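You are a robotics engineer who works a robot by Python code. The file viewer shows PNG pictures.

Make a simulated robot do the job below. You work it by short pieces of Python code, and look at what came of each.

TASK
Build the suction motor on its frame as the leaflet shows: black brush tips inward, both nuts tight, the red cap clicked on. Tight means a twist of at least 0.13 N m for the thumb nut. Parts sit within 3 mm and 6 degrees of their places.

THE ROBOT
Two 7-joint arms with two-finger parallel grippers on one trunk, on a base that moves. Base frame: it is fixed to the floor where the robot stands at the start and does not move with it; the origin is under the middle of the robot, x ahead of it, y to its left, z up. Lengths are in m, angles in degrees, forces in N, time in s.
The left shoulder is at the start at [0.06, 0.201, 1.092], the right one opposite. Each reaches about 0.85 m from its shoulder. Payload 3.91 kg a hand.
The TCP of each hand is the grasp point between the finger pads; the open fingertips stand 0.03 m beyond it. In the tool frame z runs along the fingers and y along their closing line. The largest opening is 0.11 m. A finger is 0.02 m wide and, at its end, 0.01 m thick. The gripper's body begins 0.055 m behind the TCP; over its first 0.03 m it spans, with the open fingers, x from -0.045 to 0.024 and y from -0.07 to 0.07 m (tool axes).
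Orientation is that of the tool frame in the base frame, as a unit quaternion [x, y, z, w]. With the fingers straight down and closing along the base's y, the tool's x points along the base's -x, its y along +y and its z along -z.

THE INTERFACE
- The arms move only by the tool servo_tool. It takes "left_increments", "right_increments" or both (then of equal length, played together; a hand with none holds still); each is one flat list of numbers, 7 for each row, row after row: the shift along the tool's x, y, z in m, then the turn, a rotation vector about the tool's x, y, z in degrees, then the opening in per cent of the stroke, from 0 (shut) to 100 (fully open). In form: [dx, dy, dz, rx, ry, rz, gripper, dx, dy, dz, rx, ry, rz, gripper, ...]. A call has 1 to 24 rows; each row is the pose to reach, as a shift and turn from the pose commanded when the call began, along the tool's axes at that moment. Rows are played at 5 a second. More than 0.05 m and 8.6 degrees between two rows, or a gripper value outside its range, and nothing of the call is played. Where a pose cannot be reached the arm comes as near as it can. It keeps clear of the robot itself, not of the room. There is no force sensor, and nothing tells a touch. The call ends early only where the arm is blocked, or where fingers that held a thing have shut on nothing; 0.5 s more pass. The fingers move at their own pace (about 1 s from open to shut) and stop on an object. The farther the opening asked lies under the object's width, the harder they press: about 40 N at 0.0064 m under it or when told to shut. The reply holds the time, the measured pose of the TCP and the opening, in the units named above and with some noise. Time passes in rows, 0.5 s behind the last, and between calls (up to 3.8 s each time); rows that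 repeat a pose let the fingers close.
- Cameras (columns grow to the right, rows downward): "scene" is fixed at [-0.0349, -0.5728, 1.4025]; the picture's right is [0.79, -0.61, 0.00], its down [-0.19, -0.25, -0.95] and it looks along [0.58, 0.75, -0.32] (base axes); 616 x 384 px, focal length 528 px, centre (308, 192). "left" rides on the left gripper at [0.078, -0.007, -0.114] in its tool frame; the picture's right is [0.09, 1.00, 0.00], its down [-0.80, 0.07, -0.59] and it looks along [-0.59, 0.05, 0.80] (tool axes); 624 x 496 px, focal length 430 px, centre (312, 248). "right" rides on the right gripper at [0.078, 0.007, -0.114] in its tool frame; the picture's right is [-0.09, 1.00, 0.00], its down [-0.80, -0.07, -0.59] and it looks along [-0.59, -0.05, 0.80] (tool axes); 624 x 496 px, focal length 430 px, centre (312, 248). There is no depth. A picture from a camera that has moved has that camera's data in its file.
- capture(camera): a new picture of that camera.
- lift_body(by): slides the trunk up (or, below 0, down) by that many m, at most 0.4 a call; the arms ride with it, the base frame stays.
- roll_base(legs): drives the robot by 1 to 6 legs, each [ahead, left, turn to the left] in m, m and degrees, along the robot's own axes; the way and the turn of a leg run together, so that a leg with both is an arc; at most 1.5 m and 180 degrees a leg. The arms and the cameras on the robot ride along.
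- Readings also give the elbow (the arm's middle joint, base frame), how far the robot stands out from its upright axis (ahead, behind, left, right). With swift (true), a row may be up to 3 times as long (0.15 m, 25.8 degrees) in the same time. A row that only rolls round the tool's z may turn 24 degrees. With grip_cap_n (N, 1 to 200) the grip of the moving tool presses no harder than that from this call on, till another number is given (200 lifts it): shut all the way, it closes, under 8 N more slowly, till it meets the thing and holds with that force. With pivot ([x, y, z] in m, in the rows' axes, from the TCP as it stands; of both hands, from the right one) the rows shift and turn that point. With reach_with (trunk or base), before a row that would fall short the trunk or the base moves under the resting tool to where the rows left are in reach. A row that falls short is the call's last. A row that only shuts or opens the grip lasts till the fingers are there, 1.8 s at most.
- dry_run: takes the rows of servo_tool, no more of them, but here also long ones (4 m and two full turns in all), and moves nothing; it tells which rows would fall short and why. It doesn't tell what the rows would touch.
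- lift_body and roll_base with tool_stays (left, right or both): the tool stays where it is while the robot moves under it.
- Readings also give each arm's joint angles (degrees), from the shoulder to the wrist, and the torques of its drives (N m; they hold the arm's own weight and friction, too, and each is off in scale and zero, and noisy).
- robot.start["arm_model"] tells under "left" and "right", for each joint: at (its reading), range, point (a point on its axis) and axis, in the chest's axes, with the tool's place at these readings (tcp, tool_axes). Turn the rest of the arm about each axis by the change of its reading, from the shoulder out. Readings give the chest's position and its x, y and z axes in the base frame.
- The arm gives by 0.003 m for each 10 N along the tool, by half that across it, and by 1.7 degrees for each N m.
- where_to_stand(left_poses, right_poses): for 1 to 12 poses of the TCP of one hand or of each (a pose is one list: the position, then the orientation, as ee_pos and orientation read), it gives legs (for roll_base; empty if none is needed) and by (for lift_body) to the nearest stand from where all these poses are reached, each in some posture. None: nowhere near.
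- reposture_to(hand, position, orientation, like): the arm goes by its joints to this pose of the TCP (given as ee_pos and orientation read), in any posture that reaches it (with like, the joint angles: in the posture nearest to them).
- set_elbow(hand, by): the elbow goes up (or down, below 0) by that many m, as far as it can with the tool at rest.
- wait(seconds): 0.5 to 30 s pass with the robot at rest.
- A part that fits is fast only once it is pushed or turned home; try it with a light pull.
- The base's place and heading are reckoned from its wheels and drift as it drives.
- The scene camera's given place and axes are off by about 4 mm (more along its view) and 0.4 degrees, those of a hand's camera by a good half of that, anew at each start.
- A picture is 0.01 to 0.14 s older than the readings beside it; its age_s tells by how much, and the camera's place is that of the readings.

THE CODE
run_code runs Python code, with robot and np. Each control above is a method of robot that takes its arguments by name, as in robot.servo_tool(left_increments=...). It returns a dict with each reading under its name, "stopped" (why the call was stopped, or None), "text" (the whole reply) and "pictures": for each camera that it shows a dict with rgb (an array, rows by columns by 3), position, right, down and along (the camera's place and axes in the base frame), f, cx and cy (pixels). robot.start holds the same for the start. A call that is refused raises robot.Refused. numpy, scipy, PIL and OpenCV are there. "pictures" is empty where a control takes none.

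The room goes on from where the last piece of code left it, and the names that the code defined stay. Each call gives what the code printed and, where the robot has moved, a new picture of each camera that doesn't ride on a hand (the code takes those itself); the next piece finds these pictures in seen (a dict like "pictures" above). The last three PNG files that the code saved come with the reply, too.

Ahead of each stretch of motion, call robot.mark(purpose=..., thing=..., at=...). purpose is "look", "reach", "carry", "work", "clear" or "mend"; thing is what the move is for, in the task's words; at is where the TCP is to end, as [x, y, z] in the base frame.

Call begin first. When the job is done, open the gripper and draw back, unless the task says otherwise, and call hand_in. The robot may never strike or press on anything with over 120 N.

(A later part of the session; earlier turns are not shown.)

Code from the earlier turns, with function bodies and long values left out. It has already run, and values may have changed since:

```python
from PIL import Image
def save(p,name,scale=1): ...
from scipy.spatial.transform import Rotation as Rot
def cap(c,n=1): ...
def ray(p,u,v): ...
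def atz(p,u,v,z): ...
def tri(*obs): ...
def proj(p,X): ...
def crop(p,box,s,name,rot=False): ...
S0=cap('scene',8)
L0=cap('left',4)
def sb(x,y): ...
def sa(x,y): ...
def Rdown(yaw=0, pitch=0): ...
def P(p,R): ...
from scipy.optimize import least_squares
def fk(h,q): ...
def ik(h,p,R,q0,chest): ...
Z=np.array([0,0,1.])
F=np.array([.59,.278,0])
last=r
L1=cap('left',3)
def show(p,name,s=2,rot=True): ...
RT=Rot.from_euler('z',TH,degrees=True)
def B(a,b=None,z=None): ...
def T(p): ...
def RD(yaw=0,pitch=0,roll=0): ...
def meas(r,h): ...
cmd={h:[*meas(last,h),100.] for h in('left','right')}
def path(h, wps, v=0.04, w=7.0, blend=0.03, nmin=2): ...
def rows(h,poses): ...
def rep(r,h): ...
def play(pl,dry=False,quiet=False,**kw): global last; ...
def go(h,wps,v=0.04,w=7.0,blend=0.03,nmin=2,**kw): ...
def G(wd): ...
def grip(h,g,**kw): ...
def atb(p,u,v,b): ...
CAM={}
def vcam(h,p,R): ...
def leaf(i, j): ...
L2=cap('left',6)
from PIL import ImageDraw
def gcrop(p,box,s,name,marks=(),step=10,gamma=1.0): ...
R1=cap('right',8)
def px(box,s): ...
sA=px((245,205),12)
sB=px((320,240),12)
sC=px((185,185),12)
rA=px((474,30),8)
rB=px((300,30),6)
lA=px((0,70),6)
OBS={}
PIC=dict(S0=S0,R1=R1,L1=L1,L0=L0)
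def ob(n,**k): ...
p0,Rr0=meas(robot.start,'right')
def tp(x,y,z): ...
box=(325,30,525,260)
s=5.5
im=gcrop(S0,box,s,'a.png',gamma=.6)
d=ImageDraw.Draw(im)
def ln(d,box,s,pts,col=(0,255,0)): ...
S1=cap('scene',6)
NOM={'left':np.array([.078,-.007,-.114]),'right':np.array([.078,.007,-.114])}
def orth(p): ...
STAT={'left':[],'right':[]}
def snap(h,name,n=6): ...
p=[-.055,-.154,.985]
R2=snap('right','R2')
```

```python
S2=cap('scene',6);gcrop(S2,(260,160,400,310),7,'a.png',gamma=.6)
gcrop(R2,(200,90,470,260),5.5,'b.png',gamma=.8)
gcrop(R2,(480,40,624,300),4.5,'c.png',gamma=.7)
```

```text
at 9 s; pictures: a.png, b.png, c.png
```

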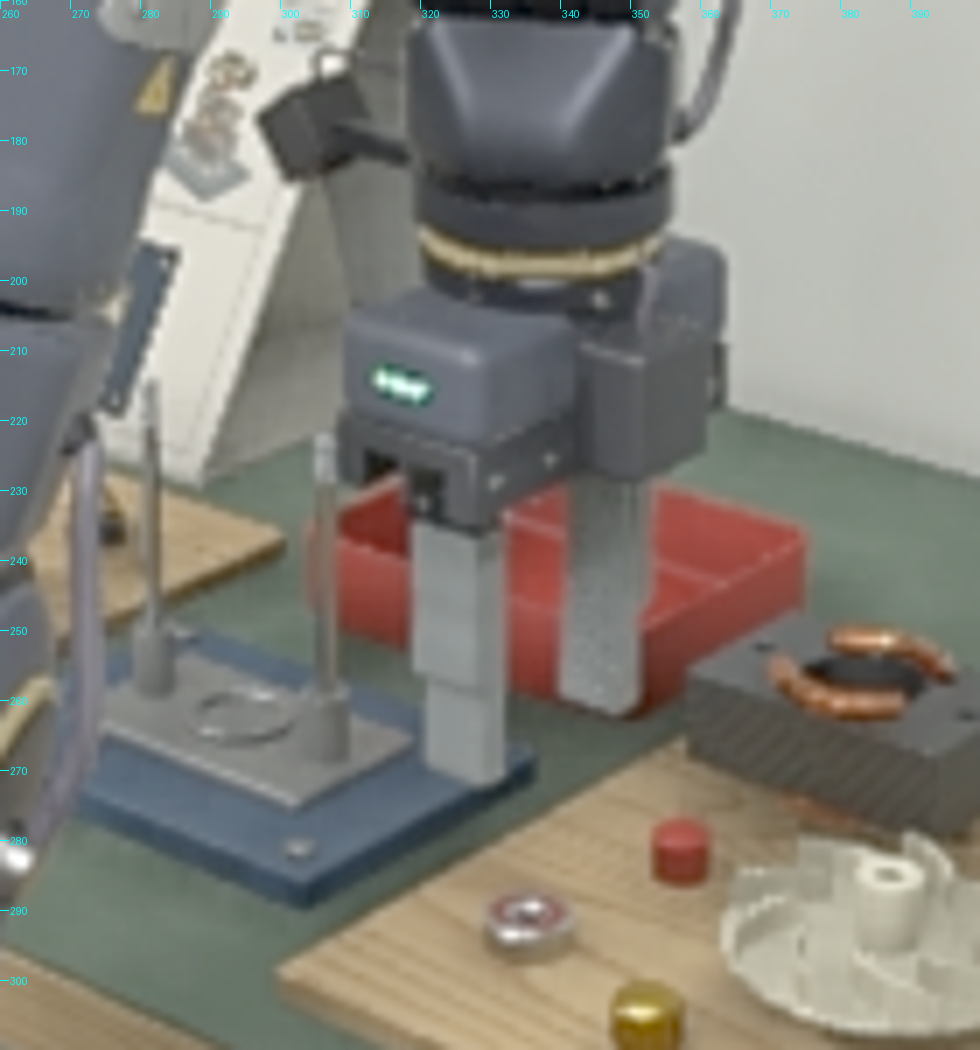

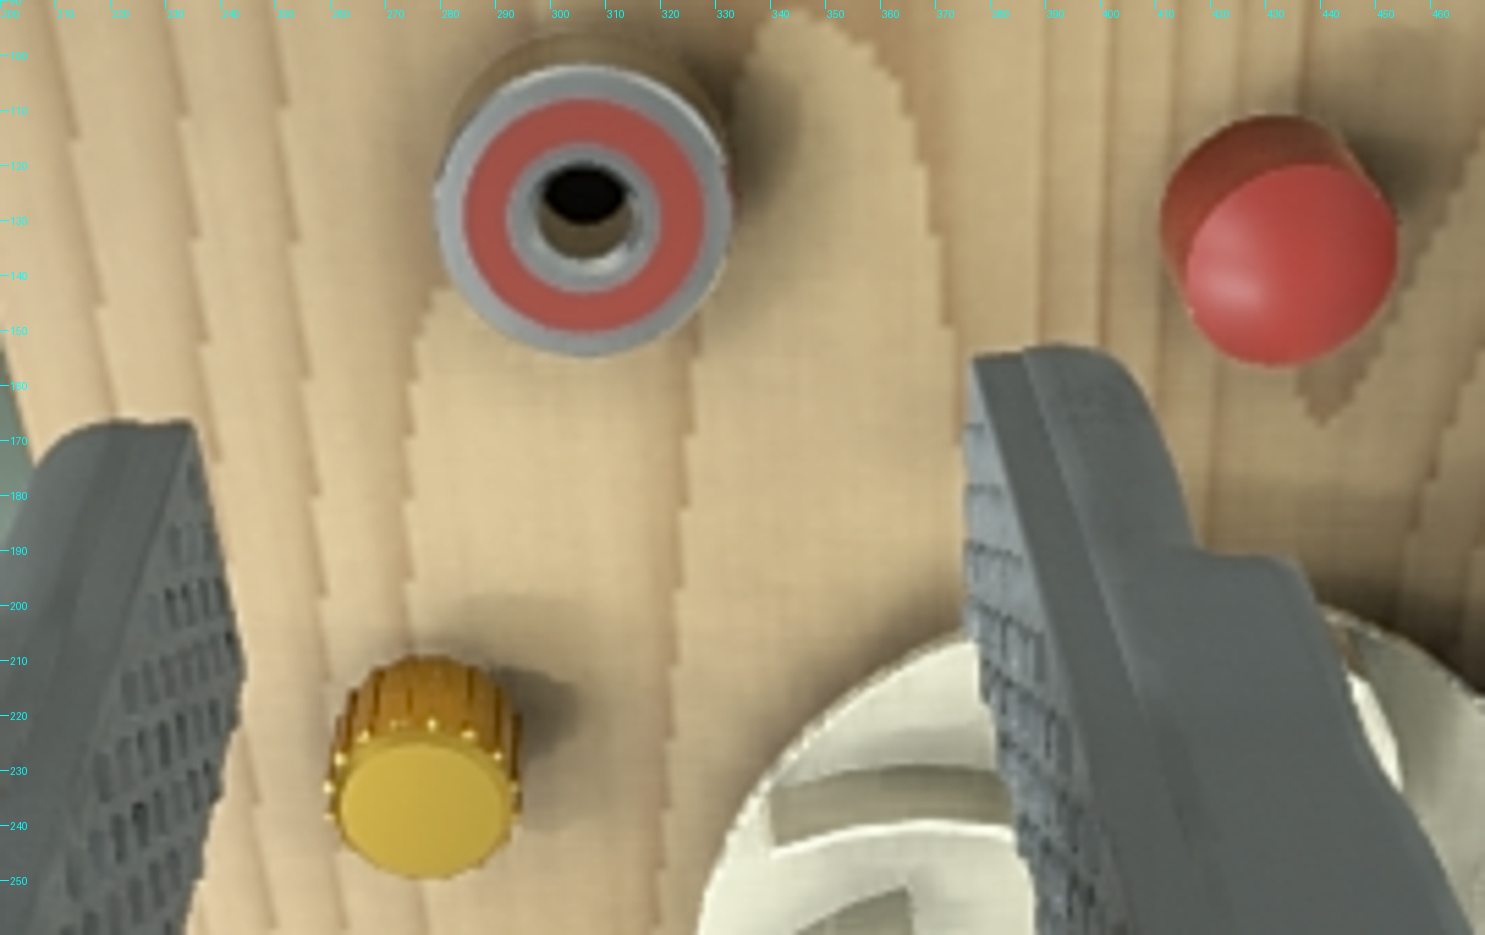

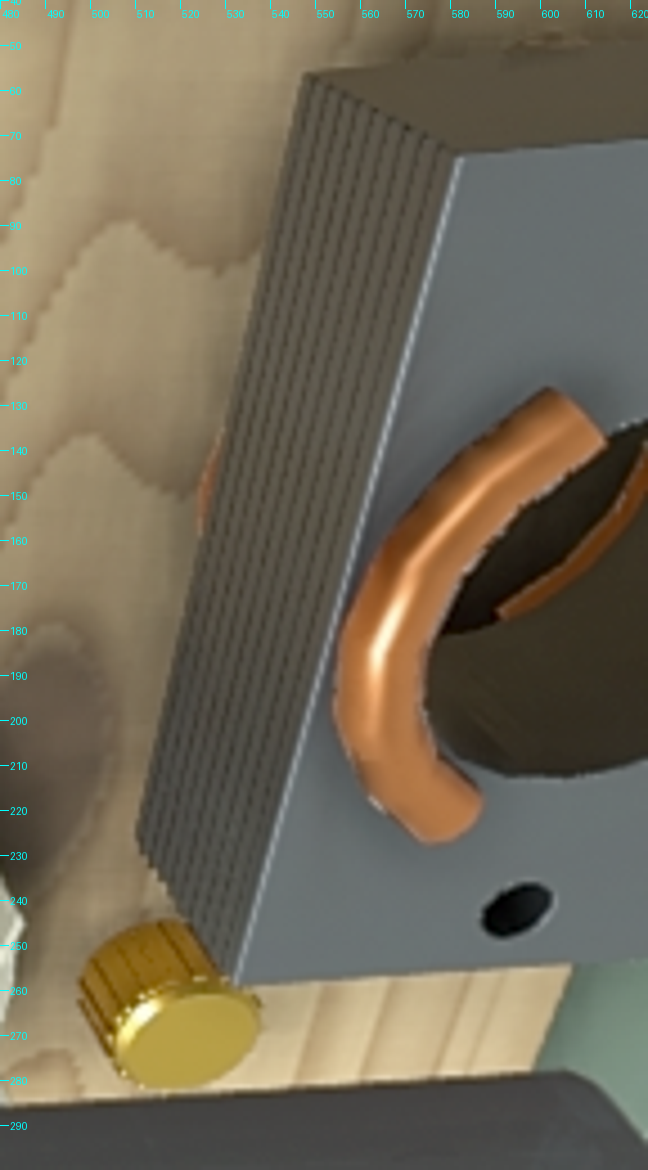

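```python
from scipy.ndimage import map_coordinates,gaussian_filter
def projs(p,X):
    d=np.atleast_2d(X)-p['position'];z=d@p['along']
    return np.c_[p['cx']+p['f']*(d@p['right'])/z,p['cy']+p['f']*(d@p['down'])/z]
def Bs(X): return RT.apply(np.atleast_2d(X))+F
def chan(p,ch):
    a=p['rgb'].astype(float)
    return {'g':a.mean(2),'red':a[...,0]-a[...,1],'yel':a[...,0]-a[...,2],'r':a[...,0],'gr':a[...,1],'b':a[...,2]}[ch]
def edges(img,uv,n,rng,pol):
    t=np.arange(-rng-.5,rng+.51,.1);q=uv[:,None,:]+t[None,:,None]*n[:,None,:]
    v=map_coordinates(img,[q[...,1]-.5,q[...,0]-.5],order=3,mode='nearest')
    g=v[:,10:]-v[:,:-10];tt=t[5:-5];g=np.abs(g) if pol==0 else g*pol
    k=g.argmax(1);ok=(k>0)&(k<len(tt)-1)
    return uv+tt[k][:,None]*n,g.max(1)*ok
def back(p,uv,z):
    d=p['along']+np.outer((uv[:,0]-p['cx'])/p['f'],p['right'])+np.outer((uv[:,1]-p['cy'])/p['f'],p['down'])
    X=p['position']+d*((z-p['position'][2])/d[:,2])[:,None];return RT.inv().apply(X-F)
def circ(c,r,an): return np.array(c)+r*np.c_[np.cos(an),np.sin(an),0*an]
def fitcircle(p,uv0,z,r,ch='g',pol=0,rng=2.,arc=(0,360),fixr=False,verbose=True):
    img=gaussian_filter(chan(p,ch),.5);c=back(p,np.array([uv0],float),z)[0]
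    arcs=arc if isinstance(arc[0],(tuple,list)) else [arc]
    an=np.radians(np.concatenate([np.arange(a,b,4) for a,b in arcs]))
    for it in range(4):
        uv=projs(p,Bs(circ(c,r,an)));tg=projs(p,Bs(circ(c,r,an+.01)))-uv;out=projs(p,Bs(circ(c,r*1.01,an)))-uv
        n=np.c_[tg[:,1],-tg[:,0]];n/=np.linalg.norm(n,axis=1)[:,None];n*=np.sign((n*out).sum(1))[:,None]
        e,g=edges(img,uv,n,rng if it<2 else min(rng,1.2),pol);ok=g>.3*np.median(g);X=back(p,e[ok],z)[:,:2]
        s=least_squares(lambda x:(np.linalg.norm(X-x[:2],axis=1)-(r if fixr else x[2]))*1e3,[c[0],c[1],r],loss='cauchy',f_scale=.1)
        c[:2]=s.x[:2];r=r if fixr else s.x[2]
    uv=projs(p,Bs(c))[0]
    if verbose: print('circle',c,'d %.2f'%(2e3*r),'mad %.3f'%np.median(np.abs(s.fun)),'uv',uv.round(2))
    p.setdefault('marks',[]).extend(e[ok].tolist())
    return tuple(uv),c,r
r2B=px((200,90),5.5);r2C=px((480,40),4.5)
ob('bearA',R2=fitcircle(R2,r2B(584,216),.896,.0105,'red',-1)[0],R1=fitcircle(R1,OBS['bearA']['R1'],.896,.0105,'red',-1)[0])
fitcircle(R2,r2B(584,216),.896,.013,'yel',1)
fitcircle(R2,r2B(584,216),.896,.0065,'red',1)
ob('stR',R2=fitcircle(R2,r2C(517,910),.926,.0033,'g',1)[0],R1=fitcircle(R1,OBS['stR']['R1'],.926,.0033,'g',1)[0])
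ob('stL',R1=fitcircle(R1,OBS['stL']['R1'],.926,.0033,'g',1)[0])
ob('stFL',R2=r2C(458,156));ob('stFLb',R2=r2C(304,72));ob('stFR',R2=r2C(234,985));ob('stFRb',R2=r2C(134,840))
ob('nut1',R2=r2B(424,810));ob('nut2',R2=r2C(189,1038));ob('cap',R2=r2B(1291,266))
for n,o in OBS.items():
    if 'R2' in o:
        x,e=tri(*[(PIC[k],*o[k]) for k in('R1','R2')]);print(n,T(x),e)
def toolcam(h):
    return dict(position=NOM[h],**{k:CAM[h][k] for k in('right','down','along')},f=429.6,cx=312,cy=248)
for w in(.0489,.1096):print(projs(toolcam('right'),[[x,y*w/2,.03] for x in(.01,-.01) for y in(-1,1)]).round(1).tolist())
gcrop(R1,(0,160,200,380),5,'a.png',gamma=.7);gcrop(R1,(424,130,624,350),5,'b.png',gamma=.7)
```

```text
circle [-0.0564 -0.152   0.896 ] d 21.41 mad 0.010 uv [306.26 129.94]
circle [-0.0555 -0.1514  0.896 ] d 20.78 mad 0.065 uv [432.03  72.01]
circle [-0.0565 -0.1516  0.896 ] d 26.49 mad 0.058 uv [306.11 129.22]
circle [-0.0565 -0.152   0.896 ] d 13.61 mad 0.014 uv [306.16 130.  ]
circle [ 0.0818 -0.2111  0.926 ] d 7.28 mad 0.083 uv [594.79 242.39]
circle [ 0.0792 -0.2096  0.926 ] d 6.59 mad 0.106 uv [378.15 204.56]
circle [ 0.0797 -0.1367  0.926 ] d 6.57 mad 0.109 uv [441.63 200.18]
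bearA [-0.0561 -0.1516  0.8974] [0.0002, 0.0002]
nut1 [-0.0785 -0.2095  0.9028] [0.0, 0.0]
nut2 [ 0.0612 -0.2466  0.9026] [0.001, 0.001]
cap [ 0.0052 -0.1607  0.8992] [0.0005, 0.0005]
stR [ 0.0793 -0.2096  0.9276] [0.001, 0.001]
stFR [ 0.0512 -0.2175  0.9273] [0.0009, 0.0009]
stFRb [ 0.0511 -0.217   0.8987] [0.0004, 0.0004]
stFL [ 0.0526 -0.1287  0.9247] [0.0011, 0.0011]
stFLb [ 0.0532 -0.1287  0.8945] [0.0006, 0.0006]
[[242.8, 169.6], [376.5, 158.7], [252.1, 215.6], [376.5, 206.2]]
[[162.0, 176.1], [461.8, 151.7], [176.8, 221.3], [455.6, 200.3]]
at 9 s; pictures: a.png, b.png
```

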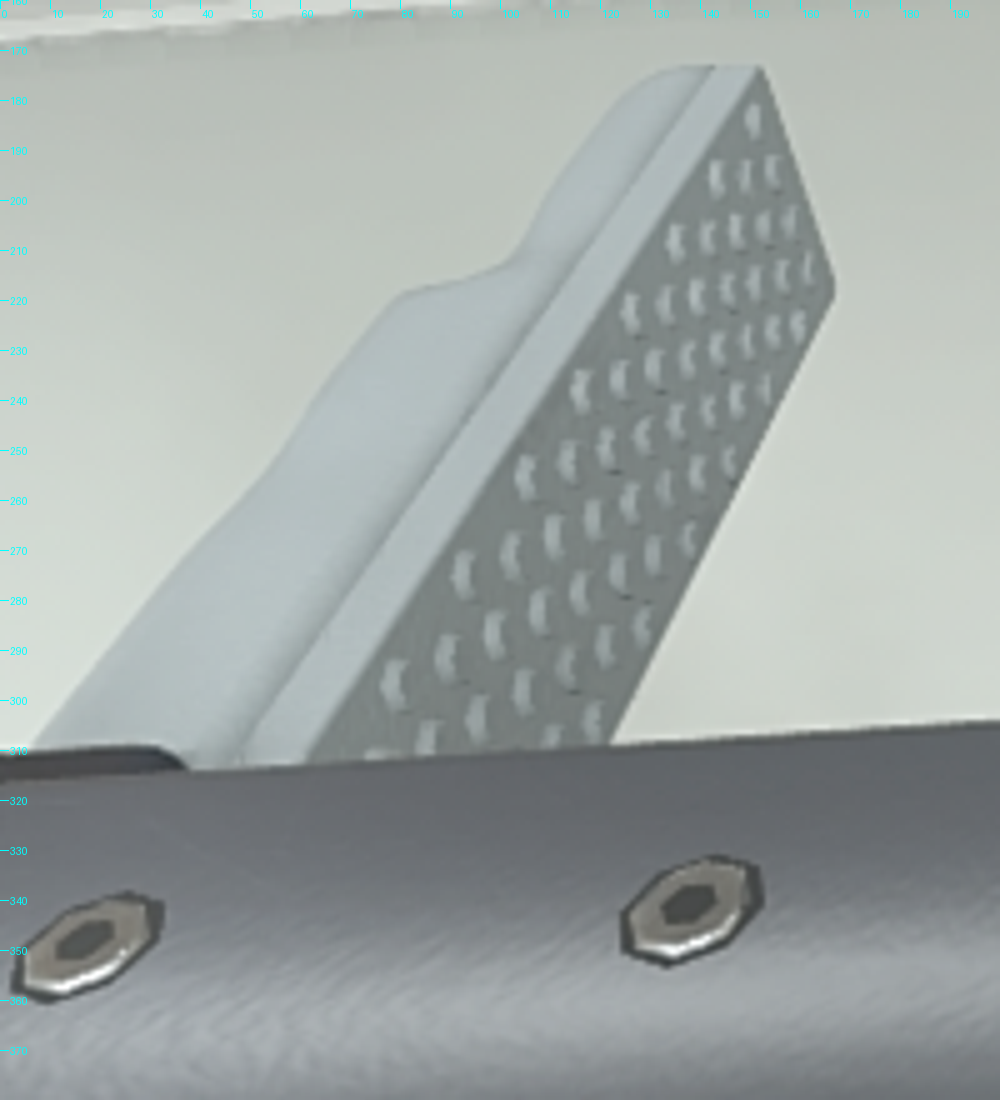

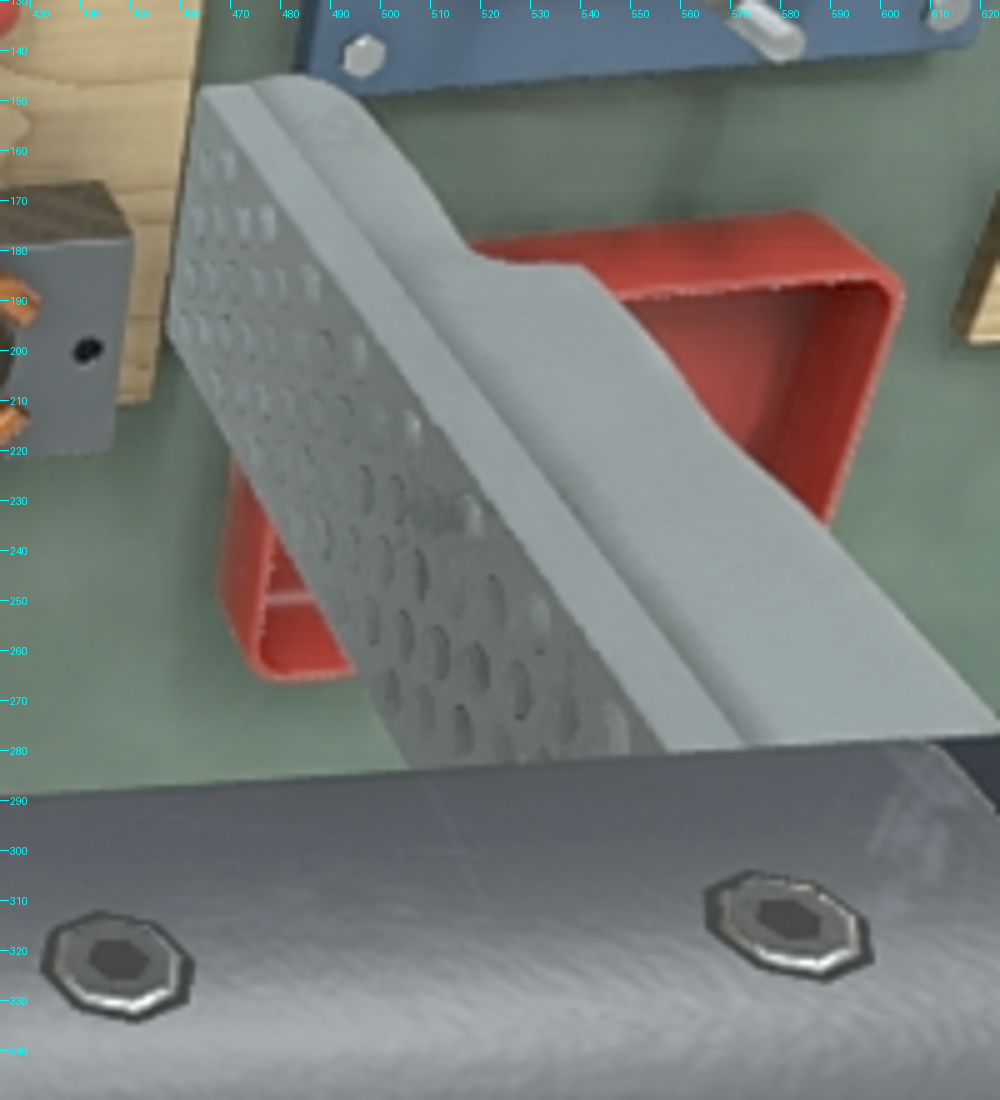

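```python
def mount(h,sp=.5935):
    a=np.radians(5 if h=='right' else -5);cp=np.sqrt(1-sp*sp)
    e=np.array([np.cos(a),np.sin(a),0]);rt=np.array([-np.sin(a),np.cos(a),0])
    return Rot.from_matrix(np.array([rt,-cp*e-sp*Z,-sp*e+cp*Z]).T)
RM={h:mount(h) for h in NOM};NOM={'left':np.array([.078,-.0068,-.114]),'right':np.array([.078,.0068,-.114])}
for k,h in(('L0','left'),('L1','left'),('R1','right'),('S0','scene')):PIC[k]['hand']=h
PIC['L2']=L2;L2['hand']='left'
def projs(p,X):
    d=np.atleast_2d(X)-p['position'];z=d@p['along'];x=(d@p['right'])/z;y=(d@p['down'])/z
    s=p['f']*(1+p.get('k1',0)*(x*x+y*y))
    return np.c_[p['cx']+s*x,p['cy']+s*y]
def dirs(p,uv):
    uv=np.atleast_2d(uv);xd=(uv[:,0]-p['cx'])/p['f'];yd=(uv[:,1]-p['cy'])/p['f'];x,y=xd,yd
    for i in range(8):
        s=1+p.get('k1',0)*(x*x+y*y);x,y=xd/s,yd/s
    return p['along']+np.outer(x,p['right'])+np.outer(y,p['down'])
def back(p,uv,z):
    d=dirs(p,uv);X=p['position']+d*((z-p['position'][2])/d[:,2])[:,None];return RT.inv().apply(X-F)
def ray(p,u,v):
    d=dirs(p,[u,v])[0];return np.array(p['position']),d/np.linalg.norm(d)
def proj(p,X): return projs(p,X)[0]
CAL={h:np.zeros(8) for h in('left','right','scene')}
SIG={'left':np.r_[[.0025]*3,[.25]*3,.01,.03],'scene':np.r_[[.010]*3,[.6]*3,.01,.03]};SIG['right']=SIG['left']
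def raw(p):
    if 'raw' not in p:
        p['raw']=(np.array(p['position']),orth(p),p['f'])
        if p['hand']!='scene':
            Rt=p['raw'][1]*RM[p['hand']].inv();p['tool']=(p['raw'][0]-Rt.apply(NOM[p['hand']]),Rt)
    return p['raw']
def mk(pos,R,f,k1,cx,cy):
    M=R.as_matrix();return dict(position=pos,right=M[:,0],down=M[:,1],along=M[:,2],f=f,k1=k1,cx=cx,cy=cy)
def tcam(h,c=None,tool=None):
    c=CAL[h] if c is None else c
    pos=NOM[h]+c[:3];R=Rot.from_rotvec(c[3:6],degrees=True)*RM[h]
    if tool is not None: pos=tool[0]+tool[1].apply(pos);R=tool[1]*R
    return mk(pos,R,429.6*(1+c[6]),c[7],312.,248.)
def calcam(p,c,nz=np.zeros(6)):
    pos,R,f=raw(p);h=p['hand']
    if h=='scene': return mk(pos+c[:3],Rot.from_rotvec(c[3:6],degrees=True)*R,f*(1+c[6]),c[7],p['cx'],p['cy'])
    return tcam(h,c,(p['tool'][0]+nz[:3],Rot.from_rotvec(nz[3:],degrees=True)*p['tool'][1]))
def applycal(p): p.update(calcam(p,CAL[p['hand']],p.get('nz',np.zeros(6))));return p
FOBS=[] # hand,width,[(x,side,u,v)]
FOBS.append(('right',.1096,[(.01,-1,152.2,173.0),(.01,1,464.2,147.6),(-.01,-1,167.4,218.3),(-.01,1,457.3,196.4)]))
FOBS.append(('right',.0489,[(.01,-1,234.9,166.7),(.01,1,376.7,154.9),(-.01,-1,244.5,211.5)]))
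SCR={'right':[(17.6,349.2),(138.3,342.0),(447.6,323.2),(581.6,315.0)]}
PT={};SKIP={'L0'};CONS=[];PSIG=np.r_[[.0003]*3,[.04]*3]
OSIG={}
def BA(verbose=True):
    global FG
    names=[n for n,o in OBS.items() if len([k for k in o if k not in SKIP])>1]
    pics=sorted({k for n in names for k in OBS[n] if k not in SKIP});hp=[k for k in pics if PIC[k]['hand']!='scene']
    for k in pics: applycal(PIC[k])
    X0=np.array([B(PT[n]) if n in PT else tri(*[(PIC[k],*uv) for k,uv in OBS[n].items() if k not in SKIP])[0] for n in names])
    idx={k:[i for i,n in enumerate(names) if k in OBS[n]] for k in pics};uvs={k:np.array([OBS[names[i]][k] for i in idx[k]]) for k in pics}
    sg={k:np.array([OSIG.get(names[i],.3) for i in idx[k]])[:,None] for k in pics}
    hs=['left','right','scene']
    def un(x):
        c={h:x[8*i:8*i+8]*SIG[h] for i,h in enumerate(hs)};fg=x[24:31];o=31
        nz={k:x[o+6*i:o+6*i+6]*PSIG for i,k in enumerate(hp)};o+=6*len(hp)
        return c,fg,nz,X0+x[o:].reshape(-1,3)*1e-3,o
    def parts(x):
        c,fg,nz,X,o=un(x);out={'prior':x[:o]}
        for k in pics: out[k]=((projs(calcam(PIC[k],c[PIC[k]['hand']],nz.get(k,np.zeros(6))),X[idx[k]])-uvs[k])/sg[k]).ravel()
        tc={h:tcam(h,c[h]) for h in NOM}
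        for j,(h,w,ob_) in enumerate(FOBS):
            a=np.array(ob_);out['f%d'%j]=((projs(tc[h],np.c_[a[:,0]*(1+.03*fg[5]),a[:,1]*(w/2+fg[0]*.001),0*a[:,0]+.03+fg[6]*.0005])-a[:,2:])/[.8,.6]).ravel()
        for h,s in SCR.items():
            y1,y2=.023+fg[1]*.01,.042+fg[2]*.01
            out['s'+h]=((projs(tc[h],[[.0245+fg[3]*.001,y,-.064+fg[4]*.01] for y in(-y2,-y1,y1,y2)])-np.array(s))/.5).ravel()
        Pt=dict(zip(names,RT.inv().apply(X-F)))
        if CONS: out['cons']=np.concatenate([np.atleast_1d(f(Pt)) for f in CONS])
        return out
    x0=np.zeros(31+6*len(hp)+3*len(names))
    for i,h in enumerate(hs): x0[8*i:8*i+8]=CAL[h]/SIG[h]
    s=least_squares(lambda x:np.concatenate(list(parts(x).values())),x0,loss='soft_l1',f_scale=1.5)
    c,FG,nz,X,o=un(s.x);CAL.update(c)
    sd=np.sqrt(np.diag(np.linalg.pinv(s.jac.T@s.jac)))
    for k in hp: PIC[k]['nz']=nz[k]
    for k in PIC: applycal(PIC[k])
    PT.update(dict(zip(names,RT.inv().apply(X-F))))
    pr=parts(s.x)
    for i,h in enumerate(hs): print(h,(c[h]*[1e3,1e3,1e3,1,1,1,100,1]).round(3),'+-',(sd[8*i:8*i+8]*SIG[h]*[1e3,1e3,1e3,1,1,1,100,1]).round(2))
    print('fg',FG.round(2),{k:round(float(np.sqrt(np.mean(v**2))),2) for k,v in pr.items()})
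    for k in pics:
        e=pr[k].reshape(-1,2);bad=[(names[i],(e[j]*sg[k][j]).round(1).tolist()) for j,i in enumerate(idx[k]) if np.abs(e[j]).max()>2.5]
        if bad: print('  outliers',k,bad)
    for k in hp[-30:]:
        if verbose is True: print('  nz',k,(nz[k]*[1e3,1e3,1e3,1,1,1]).round(2))
    for i,n in enumerate(names):
        if verbose is True or (verbose and n in verbose): print(n,PT[n],sd[o+3*i:o+3*i+3].round(1))
OSIG.update(cap=1.,seat=.5,stFRb=.8,stFLb=.8,nut1=.5,nut2=.5)
BA()
```

```text
left [-0.875 -0.345 -0.967  0.077 -0.123 -0.017 -0.148 -0.012] +- [2.2  2.45 2.42 0.24 0.24 0.24 0.97 0.03]
right [-2.615  1.021  2.171 -0.092 -0.082 -0.063  0.047  0.   ] +- [0.69 0.25 1.05 0.07 0.13 0.08 0.49 0.01]
scene [ 3.283  4.765  4.436  0.17   0.401 -0.055  0.139  0.005] +- [5.77 6.52 6.72 0.31 0.3  0.2  0.73 0.03]
fg [ 1.    0.18  0.32 -0.26 -0.07 -0.92 -0.05] {'prior': 0.36, 'L1': 0.27, 'R1': 0.31, 'R2': 0.14, 'S0': 0.62, 'f0': 0.29, 'f1': 0.61, 'sright': 0.16}
  outliers S0 [('brFR', [0.8, -0.4])]
  nz L1 [ 0.01 -0.    0.01 -0.   -0.    0.  ]
  nz R1 [ 0.   -0.01  0.01 -0.   -0.    0.  ]
  nz R2 [-0.02  0.01 -0.03  0.   -0.   -0.  ]
boltFR [-0.059  -0.0714  0.896 ] [0.7 0.9 1.7]
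boltBR [ 0.0289 -0.0712  0.8951] [0.8 1.1 1.8]
plFR [-0.0423 -0.0551  0.8988] [0.7 1.  1.7]
plFL [-0.0422  0.0388  0.8988] [1.  1.6 2.2]
plBR [ 0.0124 -0.0554  0.8989] [0.8 1.1 1.8]
seat [-0.0167 -0.0095  0.9053] [1.  1.7 2.4]
studR [-0.0165 -0.0454  1.0052] [0.8 1.1 1.8]
colR [-0.0156 -0.0436  0.9208] [0.7 1.1 1.8]
colL [-0.0153  0.0279  0.9206] [0.9 1.6 2.1]
bearA [-0.0546 -0.1517  0.9024] [0.4 0.4 1.1]
nut1 [-0.0762 -0.2085  0.9062] [0.4 0.6 1.1]
nut2 [ 0.0608 -0.2449  0.9062] [0.7 0.6 1.2]
cap [ 0.0049 -0.1603  0.9051] [0.7 0.7 1.7]
fan [-0.0064 -0.2371  0.9241] [0.7 0.6 1.4]
stR [ 0.0782 -0.2086  0.9309] [0.7 0.5 1.1]
stL [ 0.0793 -0.1366  0.9303] [1.  0.9 1.6]
stFR [ 0.0504 -0.2159  0.931 ] [0.6 0.5 1.1]
stFRb [ 0.0502 -0.2159  0.9026] [0.8 0.7 1.5]
stFL [ 0.0508 -0.1293  0.9304] [0.6 0.5 1.2]
stFLb [ 0.0509 -0.1292  0.9014] [0.9 0.6 1.8]
stBR [ 0.1065 -0.2162  0.9297] [1.1 0.7 1.6]
bearB [-0.0685  0.135   0.9008] [3.2 5.  3.2]
brR [-0.069   0.1773  0.9116] [2.7 4.2 2.9]
brL [-0.068   0.2485  0.9111] [2.4 3.5 2.9]
brFR [-0.0863  0.1699  0.9116] [3.  4.5 3.1]
brBR [-0.051   0.1691  0.9106] [2.7 4.2 2.9]
at 9 s; pictures: none, as the robot has not moved
```

```python
def tcp_for(X,R,pt): return np.array(X,float)-RT.inv().apply(R.apply(pt))
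Rg=RD(-90,-25);gp=np.array([-.004,0,.03])
X=PT['bearA'].copy()
go('right',[(tcp_for(X+[0,0,.016],Rg,gp),Rg,G(.044))])
R3=applycal(snap('right','R3'))
def view(p,name='a.png',box=(0,0,624,320),s=2.4,pts=True,step=50,gamma=1.):
    im=gcrop(p,box,s,name,step=step,gamma=gamma);d=ImageDraw.Draw(im)
    if pts:
        for n,x in PT.items():
            if (B(x)-p['position'])@p['along']<.02: continue
            u,v=proj(p,B(x));X,Y=(u-box[0])*s,(v-box[1])*s;d.ellipse([X-1.5,Y-1.5,X+1.5,Y+1.5],fill=(0,255,0));d.text((X+4,Y),n,fill=(0,255,0))
    im.save(name)
view(R3)
```

```text
right t 10.2 at [-0.0541 -0.1607  0.9492] err mm [0.5 0.1 1.9] rot [ 0.1  -0.15  0.01] w 0.0438 stop None
   q [5.3, 24.7, 0.4, 119.3, 8.3, 36.5, 78.2] tau [-3.6, -12.63, 3.49, -3.4, 0.4, 0.04, -0.04] chest 1.0917
R3 cam in meas tool [ 0.0787  0.0077 -0.1118] [ 0.07 -0.06 -0.01] in cmd tool [ 0.0793  0.0078 -0.1136] [-0.06  0.04 -0.08]
at 10 s; pictures: scene, a.png
```

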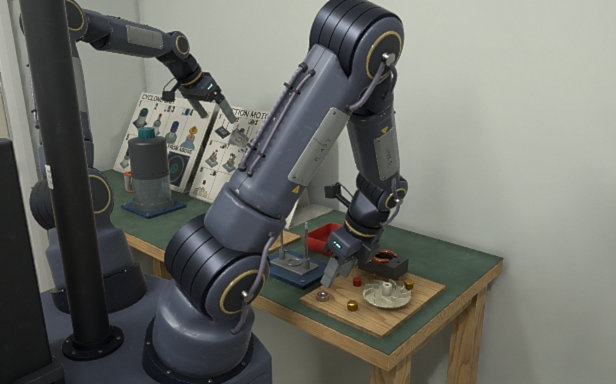

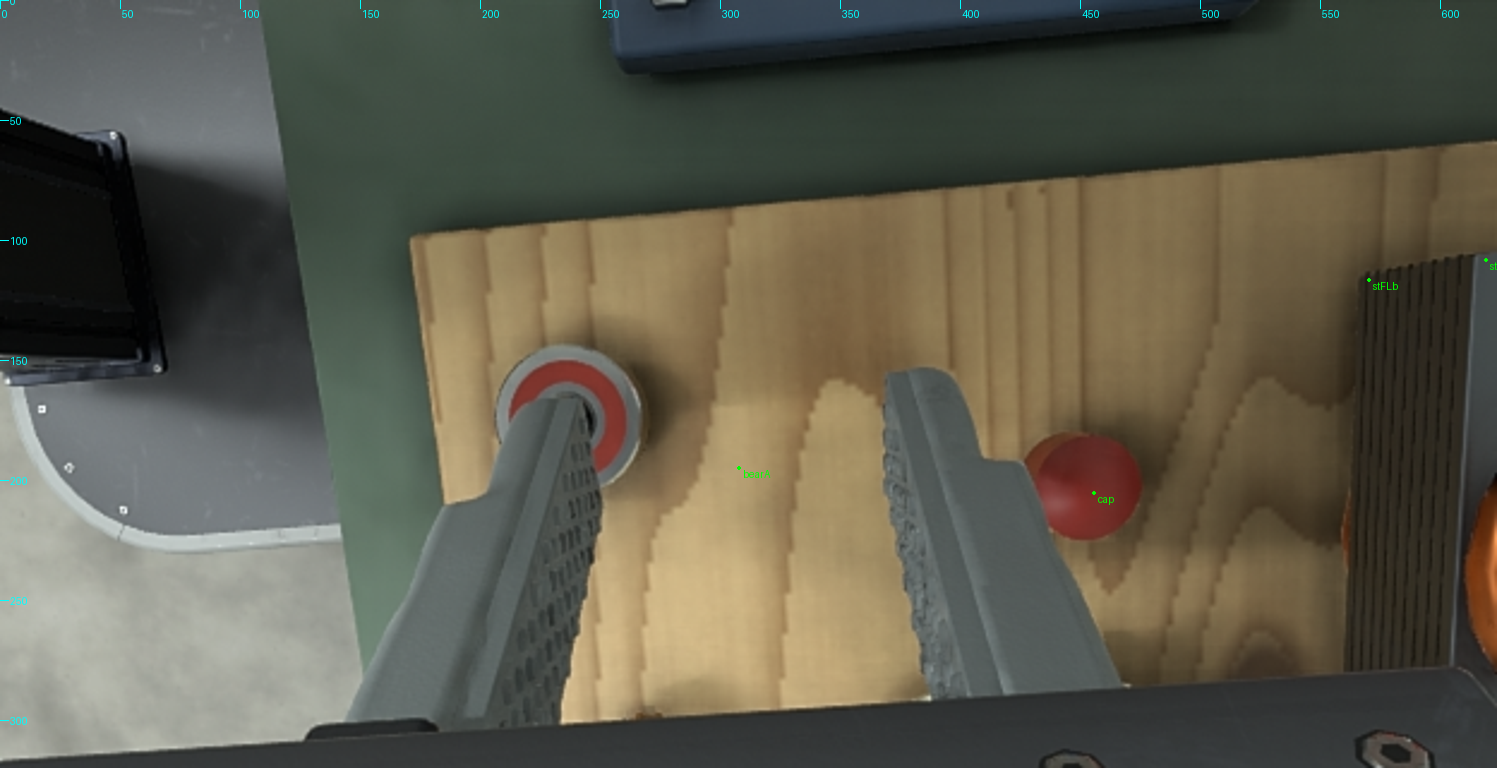

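```python
S3=cap('scene',6);S3['hand']='scene';S2['hand']='scene';PIC['S3']=S3;PIC['S2']=S2;applycal(S3);applycal(S2)
box=(280,220,430,330);s=8
im=gcrop(S3,box,s,'a.png',gamma=.7);d=ImageDraw.Draw(im)
tp_,tR=R3['tool']
for y in(.022,-.022): ln(d,box,s,projs(S3,tp_+tR.apply([[.01,y,-.055],[.01,y,.03],[-.01,y,.03],[-.01,y,-.055]])),(255,255,0))
im.save('a.png');gcrop(S2,box,s,'b.png',gamma=.7)
print(last['text'])
q=cap('right',1);print(q['position'],R3['raw'][0]);gcrop(q,(150,80,450,280),4,'c.png',step=50)
```

```text
time: 10.2
left_ee_pos: [0.6259, 0.6873, 1.1703]
left_orientation: [-0.092, 0.949, 0.029, 0.3]
left_width: 0.1098
left_joint angles: [14.0, 12.8, -0.9, 83.2, -9.5, 45.3, -17.1]
left_joint torques: [-3.98, -10.45, 2.4, -6.15, 0.28, -0.63, 0.11]
left_elbow: [0.2226, 0.5429, 1.3966]
right_ee_pos: [0.5678, 0.1099, 0.9492]
right_orientation: [0.62, 0.754, 0.139, -0.167]
right_width: 0.0438
right_joint angles: [5.3, 24.7, 0.4, 119.3, 8.3, 36.5, 78.2]
right_joint torques: [-3.6, -12.63, 3.49, -3.4, 0.4, 0.04, -0.04]
right_elbow: [0.4181, -0.0825, 1.3742]
right joints allow a turn about the tool's z of: [140.0, -310.0]
trunk travel left (down, up): [-0.536, 0.054]
robot x, y, heading: [0.1582, 0.1922, 11.1]
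stands out: [0.578, 0.287, 0.466, 0.385]
chest position: [0.1602, 0.1933, 1.0917]
chest axes: [[0.9813, 0.1924, -0.0017], [-0.1924, 0.9813, -0.0004], [0.0016, 0.0007, 1.0]]
[0.5704 0.1347 1.0838] [0.5704 0.1347 1.0838]
at 10 s; pictures: a.png, b.png, c.png
```

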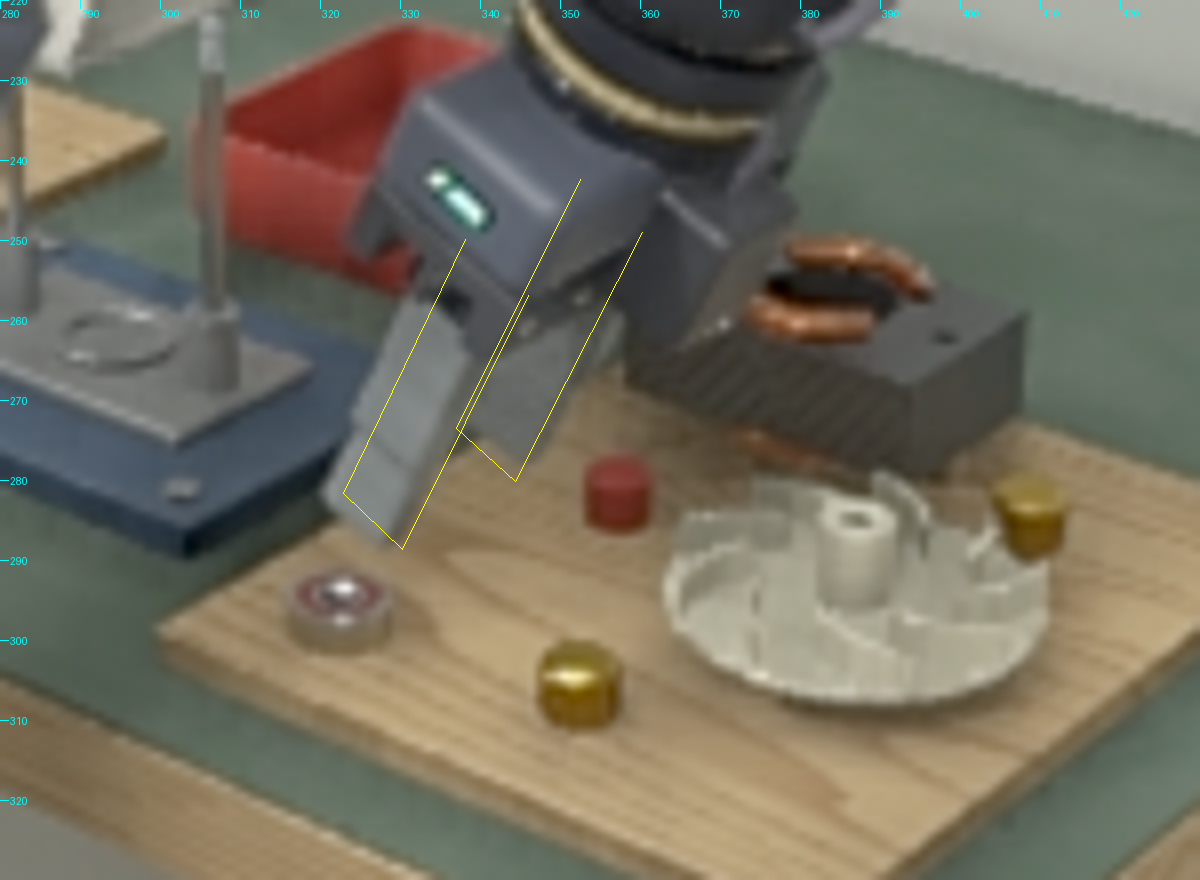

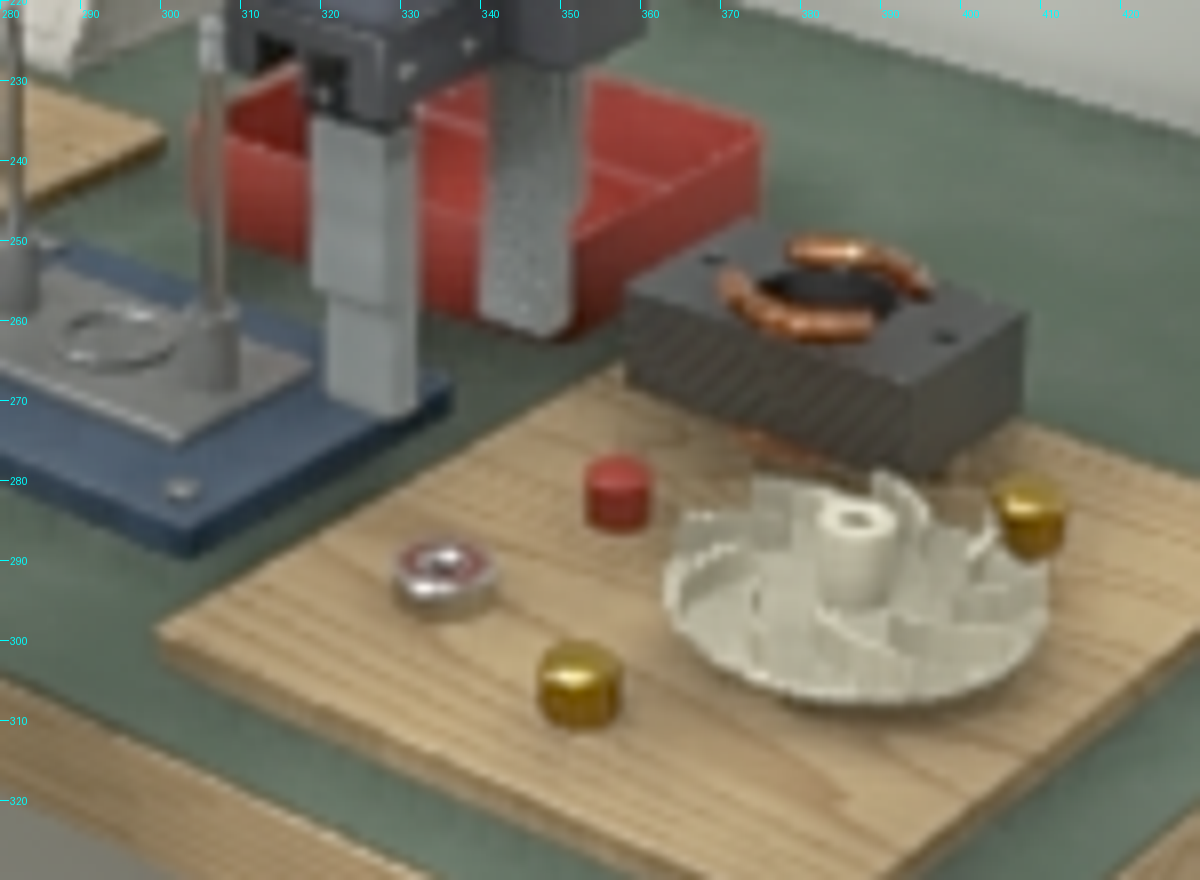

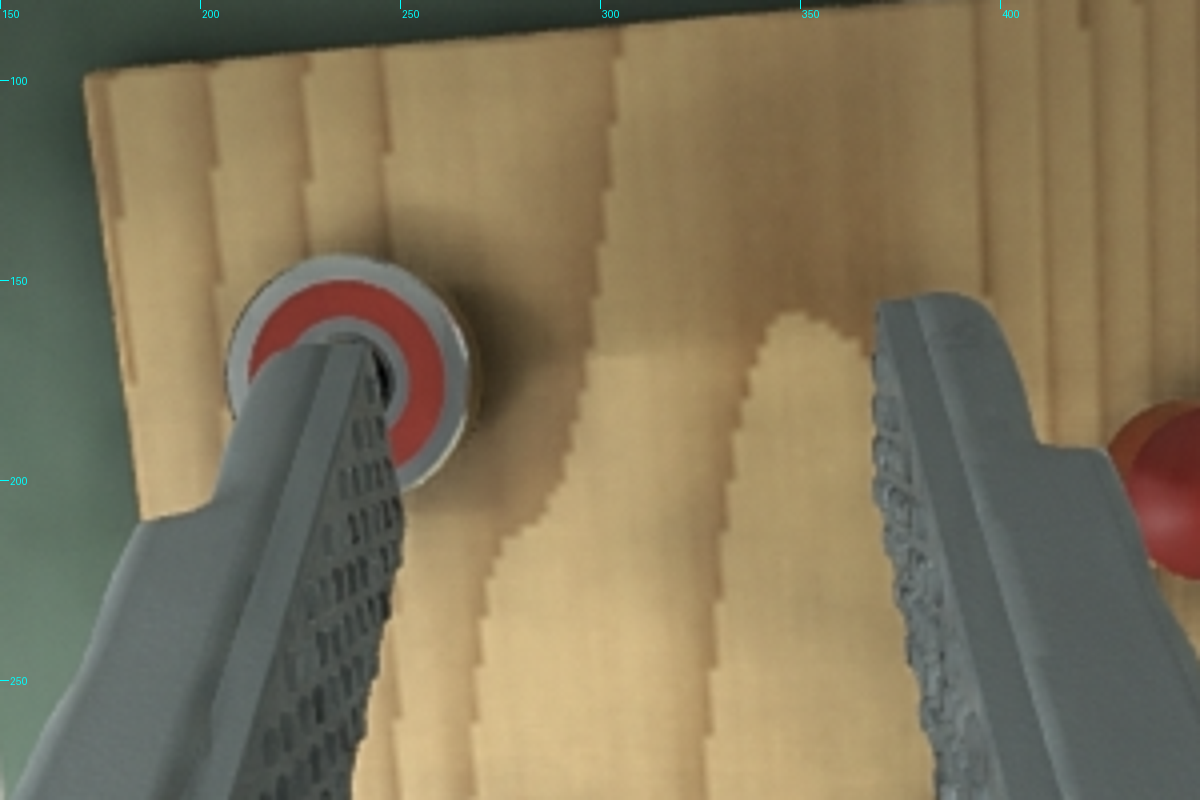

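```python
def multi(items,name,s=10,half=14,gamma=.7,cols=5):
    ims=[]
    for p,(u,v),lab in items:
        x0,y0=int(round(u))-half,int(round(v))-half
        im=gcrop(p,(x0,y0,x0+2*half,y0+2*half),s,'/tmp/t.png',step=5,gamma=gamma);d=ImageDraw.Draw(im)
        X,Y=(u-x0)*s,(v-y0)*s;d.line([(X-4,Y),(X+4,Y)],fill=(0,255,0));d.line([(X,Y-4),(X,Y+4)],fill=(0,255,0));d.text((40,im.height-14),'%s %.1f %.1f'%(lab,u,v),fill=(255,255,0));ims.append(im)
    w=ims[0].width;n=len(ims);out=Image.new('RGB',(w*min(cols,n),w*(-(-n//cols))))
    for i,im in enumerate(ims): out.paste(im,(w*(i%cols),w*(i//cols)))
    out.save(name)
def fitline(p,a,b,ch='g',pol=0,rng=2.5,trim=2):
    # edge near pixel segment a-b; returns homogeneous line
    img=gaussian_filter(chan(p,ch),.5);a=np.array(a,float);b=np.array(b,float)
    for it in range(2):
        L=np.linalg.norm(b-a);t=(b-a)/L;n=np.array([t[1],-t[0]]);ss=np.arange(trim,L-trim,1.)
        uv=a+ss[:,None]*t;e,g=edges(img,uv,np.tile(n,(len(ss),1)),rng if it==0 else 1.2,pol);ok=g>.3*np.median(g);o=((e-uv)@n)[ok]
        s=least_squares(lambda x:x[0]+(x[1]-x[0])*ss[ok]/L-o,[np.median(o)]*2,loss='cauchy',f_scale=.2)
        a=a+n*s.x[0];b=b+n*s.x[1]
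    p.setdefault('marks',[]).extend(e[ok].tolist())
    return np.cross([*a,1],[*b,1])
def isect(l,m): x=np.cross(l,m);return tuple(x[:2]/x[2])
ob('rbFL',R3=isect(fitline(R3,(172,98.5),(260,91),'red'),fitline(R3,(171,99),(180,170),'red')),
 R2=isect(fitline(R2,(171,35.5),(260,27.5),'g'),fitline(R2,(170.5,36),(190,112),'red')),
 R1=isect(fitline(R1,(400,12.3),(481,5.3),'g'),fitline(R1,(481,6),(473,75),'red')),S0=(299.6,299.0))
ob('rbBL',S0=(357.8,265.3));ob('rbBR',R1=rB(30,1147),R2=(606.5,254.7),S0=(445.4,285.5))
ob('stFLb',R3=(566.7,114.6));ob('stFL',R3=(614.2,106.2))
ob('cap',R3=(453.5,203.3))
uv,c,r=fitcircle(R3,(237,174),.9024,.0103,'red',-1,arc=(-50,190))
multi([(PIC[k],OBS[n][k],n+k) for n in('rbFL','rbBR','stFLb','stFL','cap') for k in OBS[n]],'a.png')
```

```text
circle [-0.0831 -0.1415  0.9024] d 20.29 mad 0.002 uv [236.75 175.4 ]
at 10 s; pictures: t.png, a.png
```

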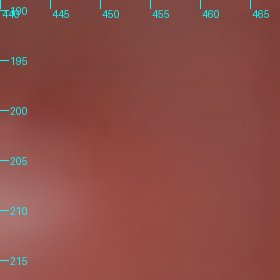

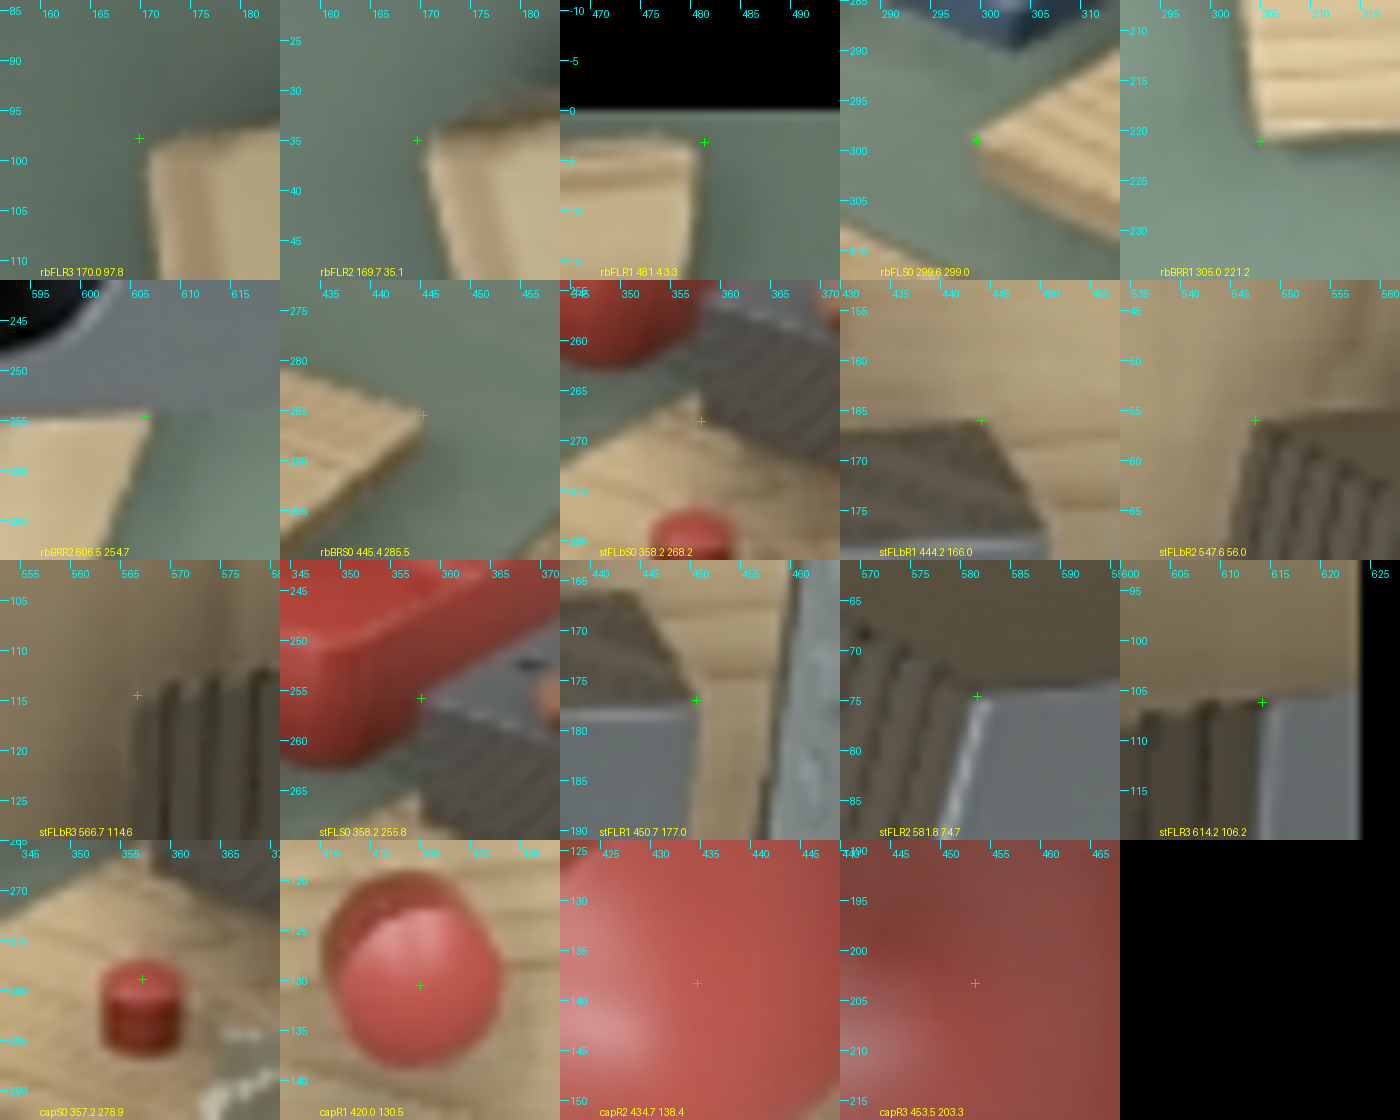

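```python
import io
_g=gcrop
def gcrop(p,box,s,name,**k):
    if name=='/tmp/t.png' or name is None:
        name=io.BytesIO();name.name='x.bmp'
    return _g(p,box,s,name,**k)
del OBS['rbBR']['R2']
ob('rbFL',R3=(171.0,98.3),R2=(170.6,35.1),R1=(480.6,4.4));OSIG.update(rbFL=.5,rbBR=.6,stFL=.5,stFR=.5)
FOBS.append(('right',.0438,[(.01,-1,150+368/4,80+341/4),(.01,1,150+878/4,80+301/4)]))
BA()
fitcircle(R1,OBS['bearA']['R1'],PT['bearA'][2],.0105,'red',-1)
fitcircle(R2,OBS['bearA']['R2'],PT['bearA'][2],.0105,'red',-1)
uv,c,r=fitcircle(R3,(237,174),PT['bearA'][2],.0103,'red',-1,arc=(-50,190))
```

```text
left [-0.583 -0.214 -0.868  0.071 -0.1   -0.02  -0.204 -0.014] +- [2.15 2.44 2.4  0.24 0.23 0.24 0.97 0.03]
right [-2.309  0.989  1.189 -0.114 -0.033 -0.086  0.188 -0.002] +- [0.62 0.23 0.93 0.07 0.12 0.08 0.49 0.01]
scene [ 2.624  3.825  4.116  0.234  0.383 -0.023  0.084  0.002] +- [5.6  6.38 6.62 0.31 0.27 0.19 0.72 0.03]
fg [ 1.15  0.19  0.33 -0.04 -0.15 -0.73 -0.31] {'prior': 0.5, 'L1': 0.27, 'R1': 0.28, 'R2': 0.28, 'R3': 0.35, 'S0': 0.57, 'f0': 0.44, 'f1': 0.66, 'f2': 0.42, 'sright': 0.17}
  outliers S0 [('brFR', [0.8, -0.4])]
  nz L1 [ 0.01 -0.    0.01 -0.   -0.    0.  ]
  nz R1 [ 0.    0.04  0.02  0.   -0.    0.01]
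  nz R2 [-0.35  0.11 -0.53 -0.    0.01 -0.  ]
  nz R3 [ 0.32 -0.16  0.43  0.   -0.01 -0.01]
boltFR [-0.0596 -0.0709  0.8963] [0.6 0.8 1.5]
boltBR [ 0.0284 -0.0708  0.8956] [0.8 1.  1.7]
plFR [-0.0428 -0.0546  0.8992] [0.6 0.9 1.6]
plFL [-0.043   0.0394  0.8994] [0.8 1.5 2. ]
plBR [ 0.0119 -0.055   0.8993] [0.8 1.1 1.7]
seat [-0.0173 -0.009   0.9058] [0.9 1.7 2.3]
studR [-0.0169 -0.0449  1.0057] [0.7 1.1 1.6]
colR [-0.0161 -0.0432  0.9212] [0.7 1.  1.6]
colL [-0.016   0.0284  0.9212] [0.8 1.5 2. ]
bearA [-0.0549 -0.1513  0.9025] [0.4 0.3 1. ]
nut1 [-0.0765 -0.2082  0.9062] [0.4 0.5 1.1]
nut2 [ 0.0607 -0.2446  0.9061] [0.7 0.6 1.2]
cap [ 0.0047 -0.1598  0.9052] [0.6 0.5 1.6]
fan [-0.0066 -0.2368  0.9242] [0.7 0.5 1.4]
stR [ 0.0781 -0.2081  0.931 ] [0.7 0.4 1. ]
stL [ 0.0788 -0.1363  0.9308] [1.  0.8 1.6]
stFR [ 0.0503 -0.2155  0.9311] [0.7 0.6 1.1]
stFRb [ 0.0501 -0.2155  0.9026] [0.8 0.7 1.4]
stFL [ 0.0506 -0.1286  0.9305] [0.6 0.4 1. ]
stFLb [ 0.0506 -0.1285  0.9017] [0.8 0.4 1.4]
stBR [ 0.1062 -0.2159  0.93  ] [1.1 0.7 1.6]
bearB [-0.0694  0.1354  0.9015] [3.1 5.  3.1]
brR [-0.07    0.1778  0.9123] [2.7 4.2 2.7]
brL [-0.069  0.249  0.912] [2.3 3.4 2.6]
brFR [-0.0873  0.1703  0.9123] [3.  4.5 2.9]
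brBR [-0.052   0.1696  0.9114] [2.6 4.2 2.7]
rbFL [-0.1099 -0.1075  0.8916] [0.5 0.4 1.1]
rbBR [ 0.118  -0.2963  0.8923] [1.9 1.  2.4]
circle [-0.0548 -0.1511  0.9025] d 20.46 mad 0.093 uv [432.03  72.04]
circle [-0.0549 -0.1513  0.9025] d 20.53 mad 0.004 uv [306.24 129.92]
circle [-0.083  -0.1418  0.9025] d 20.43 mad 0.002 uv [236.74 175.41]
at 10 s; pictures: none, as the robot has not moved
```

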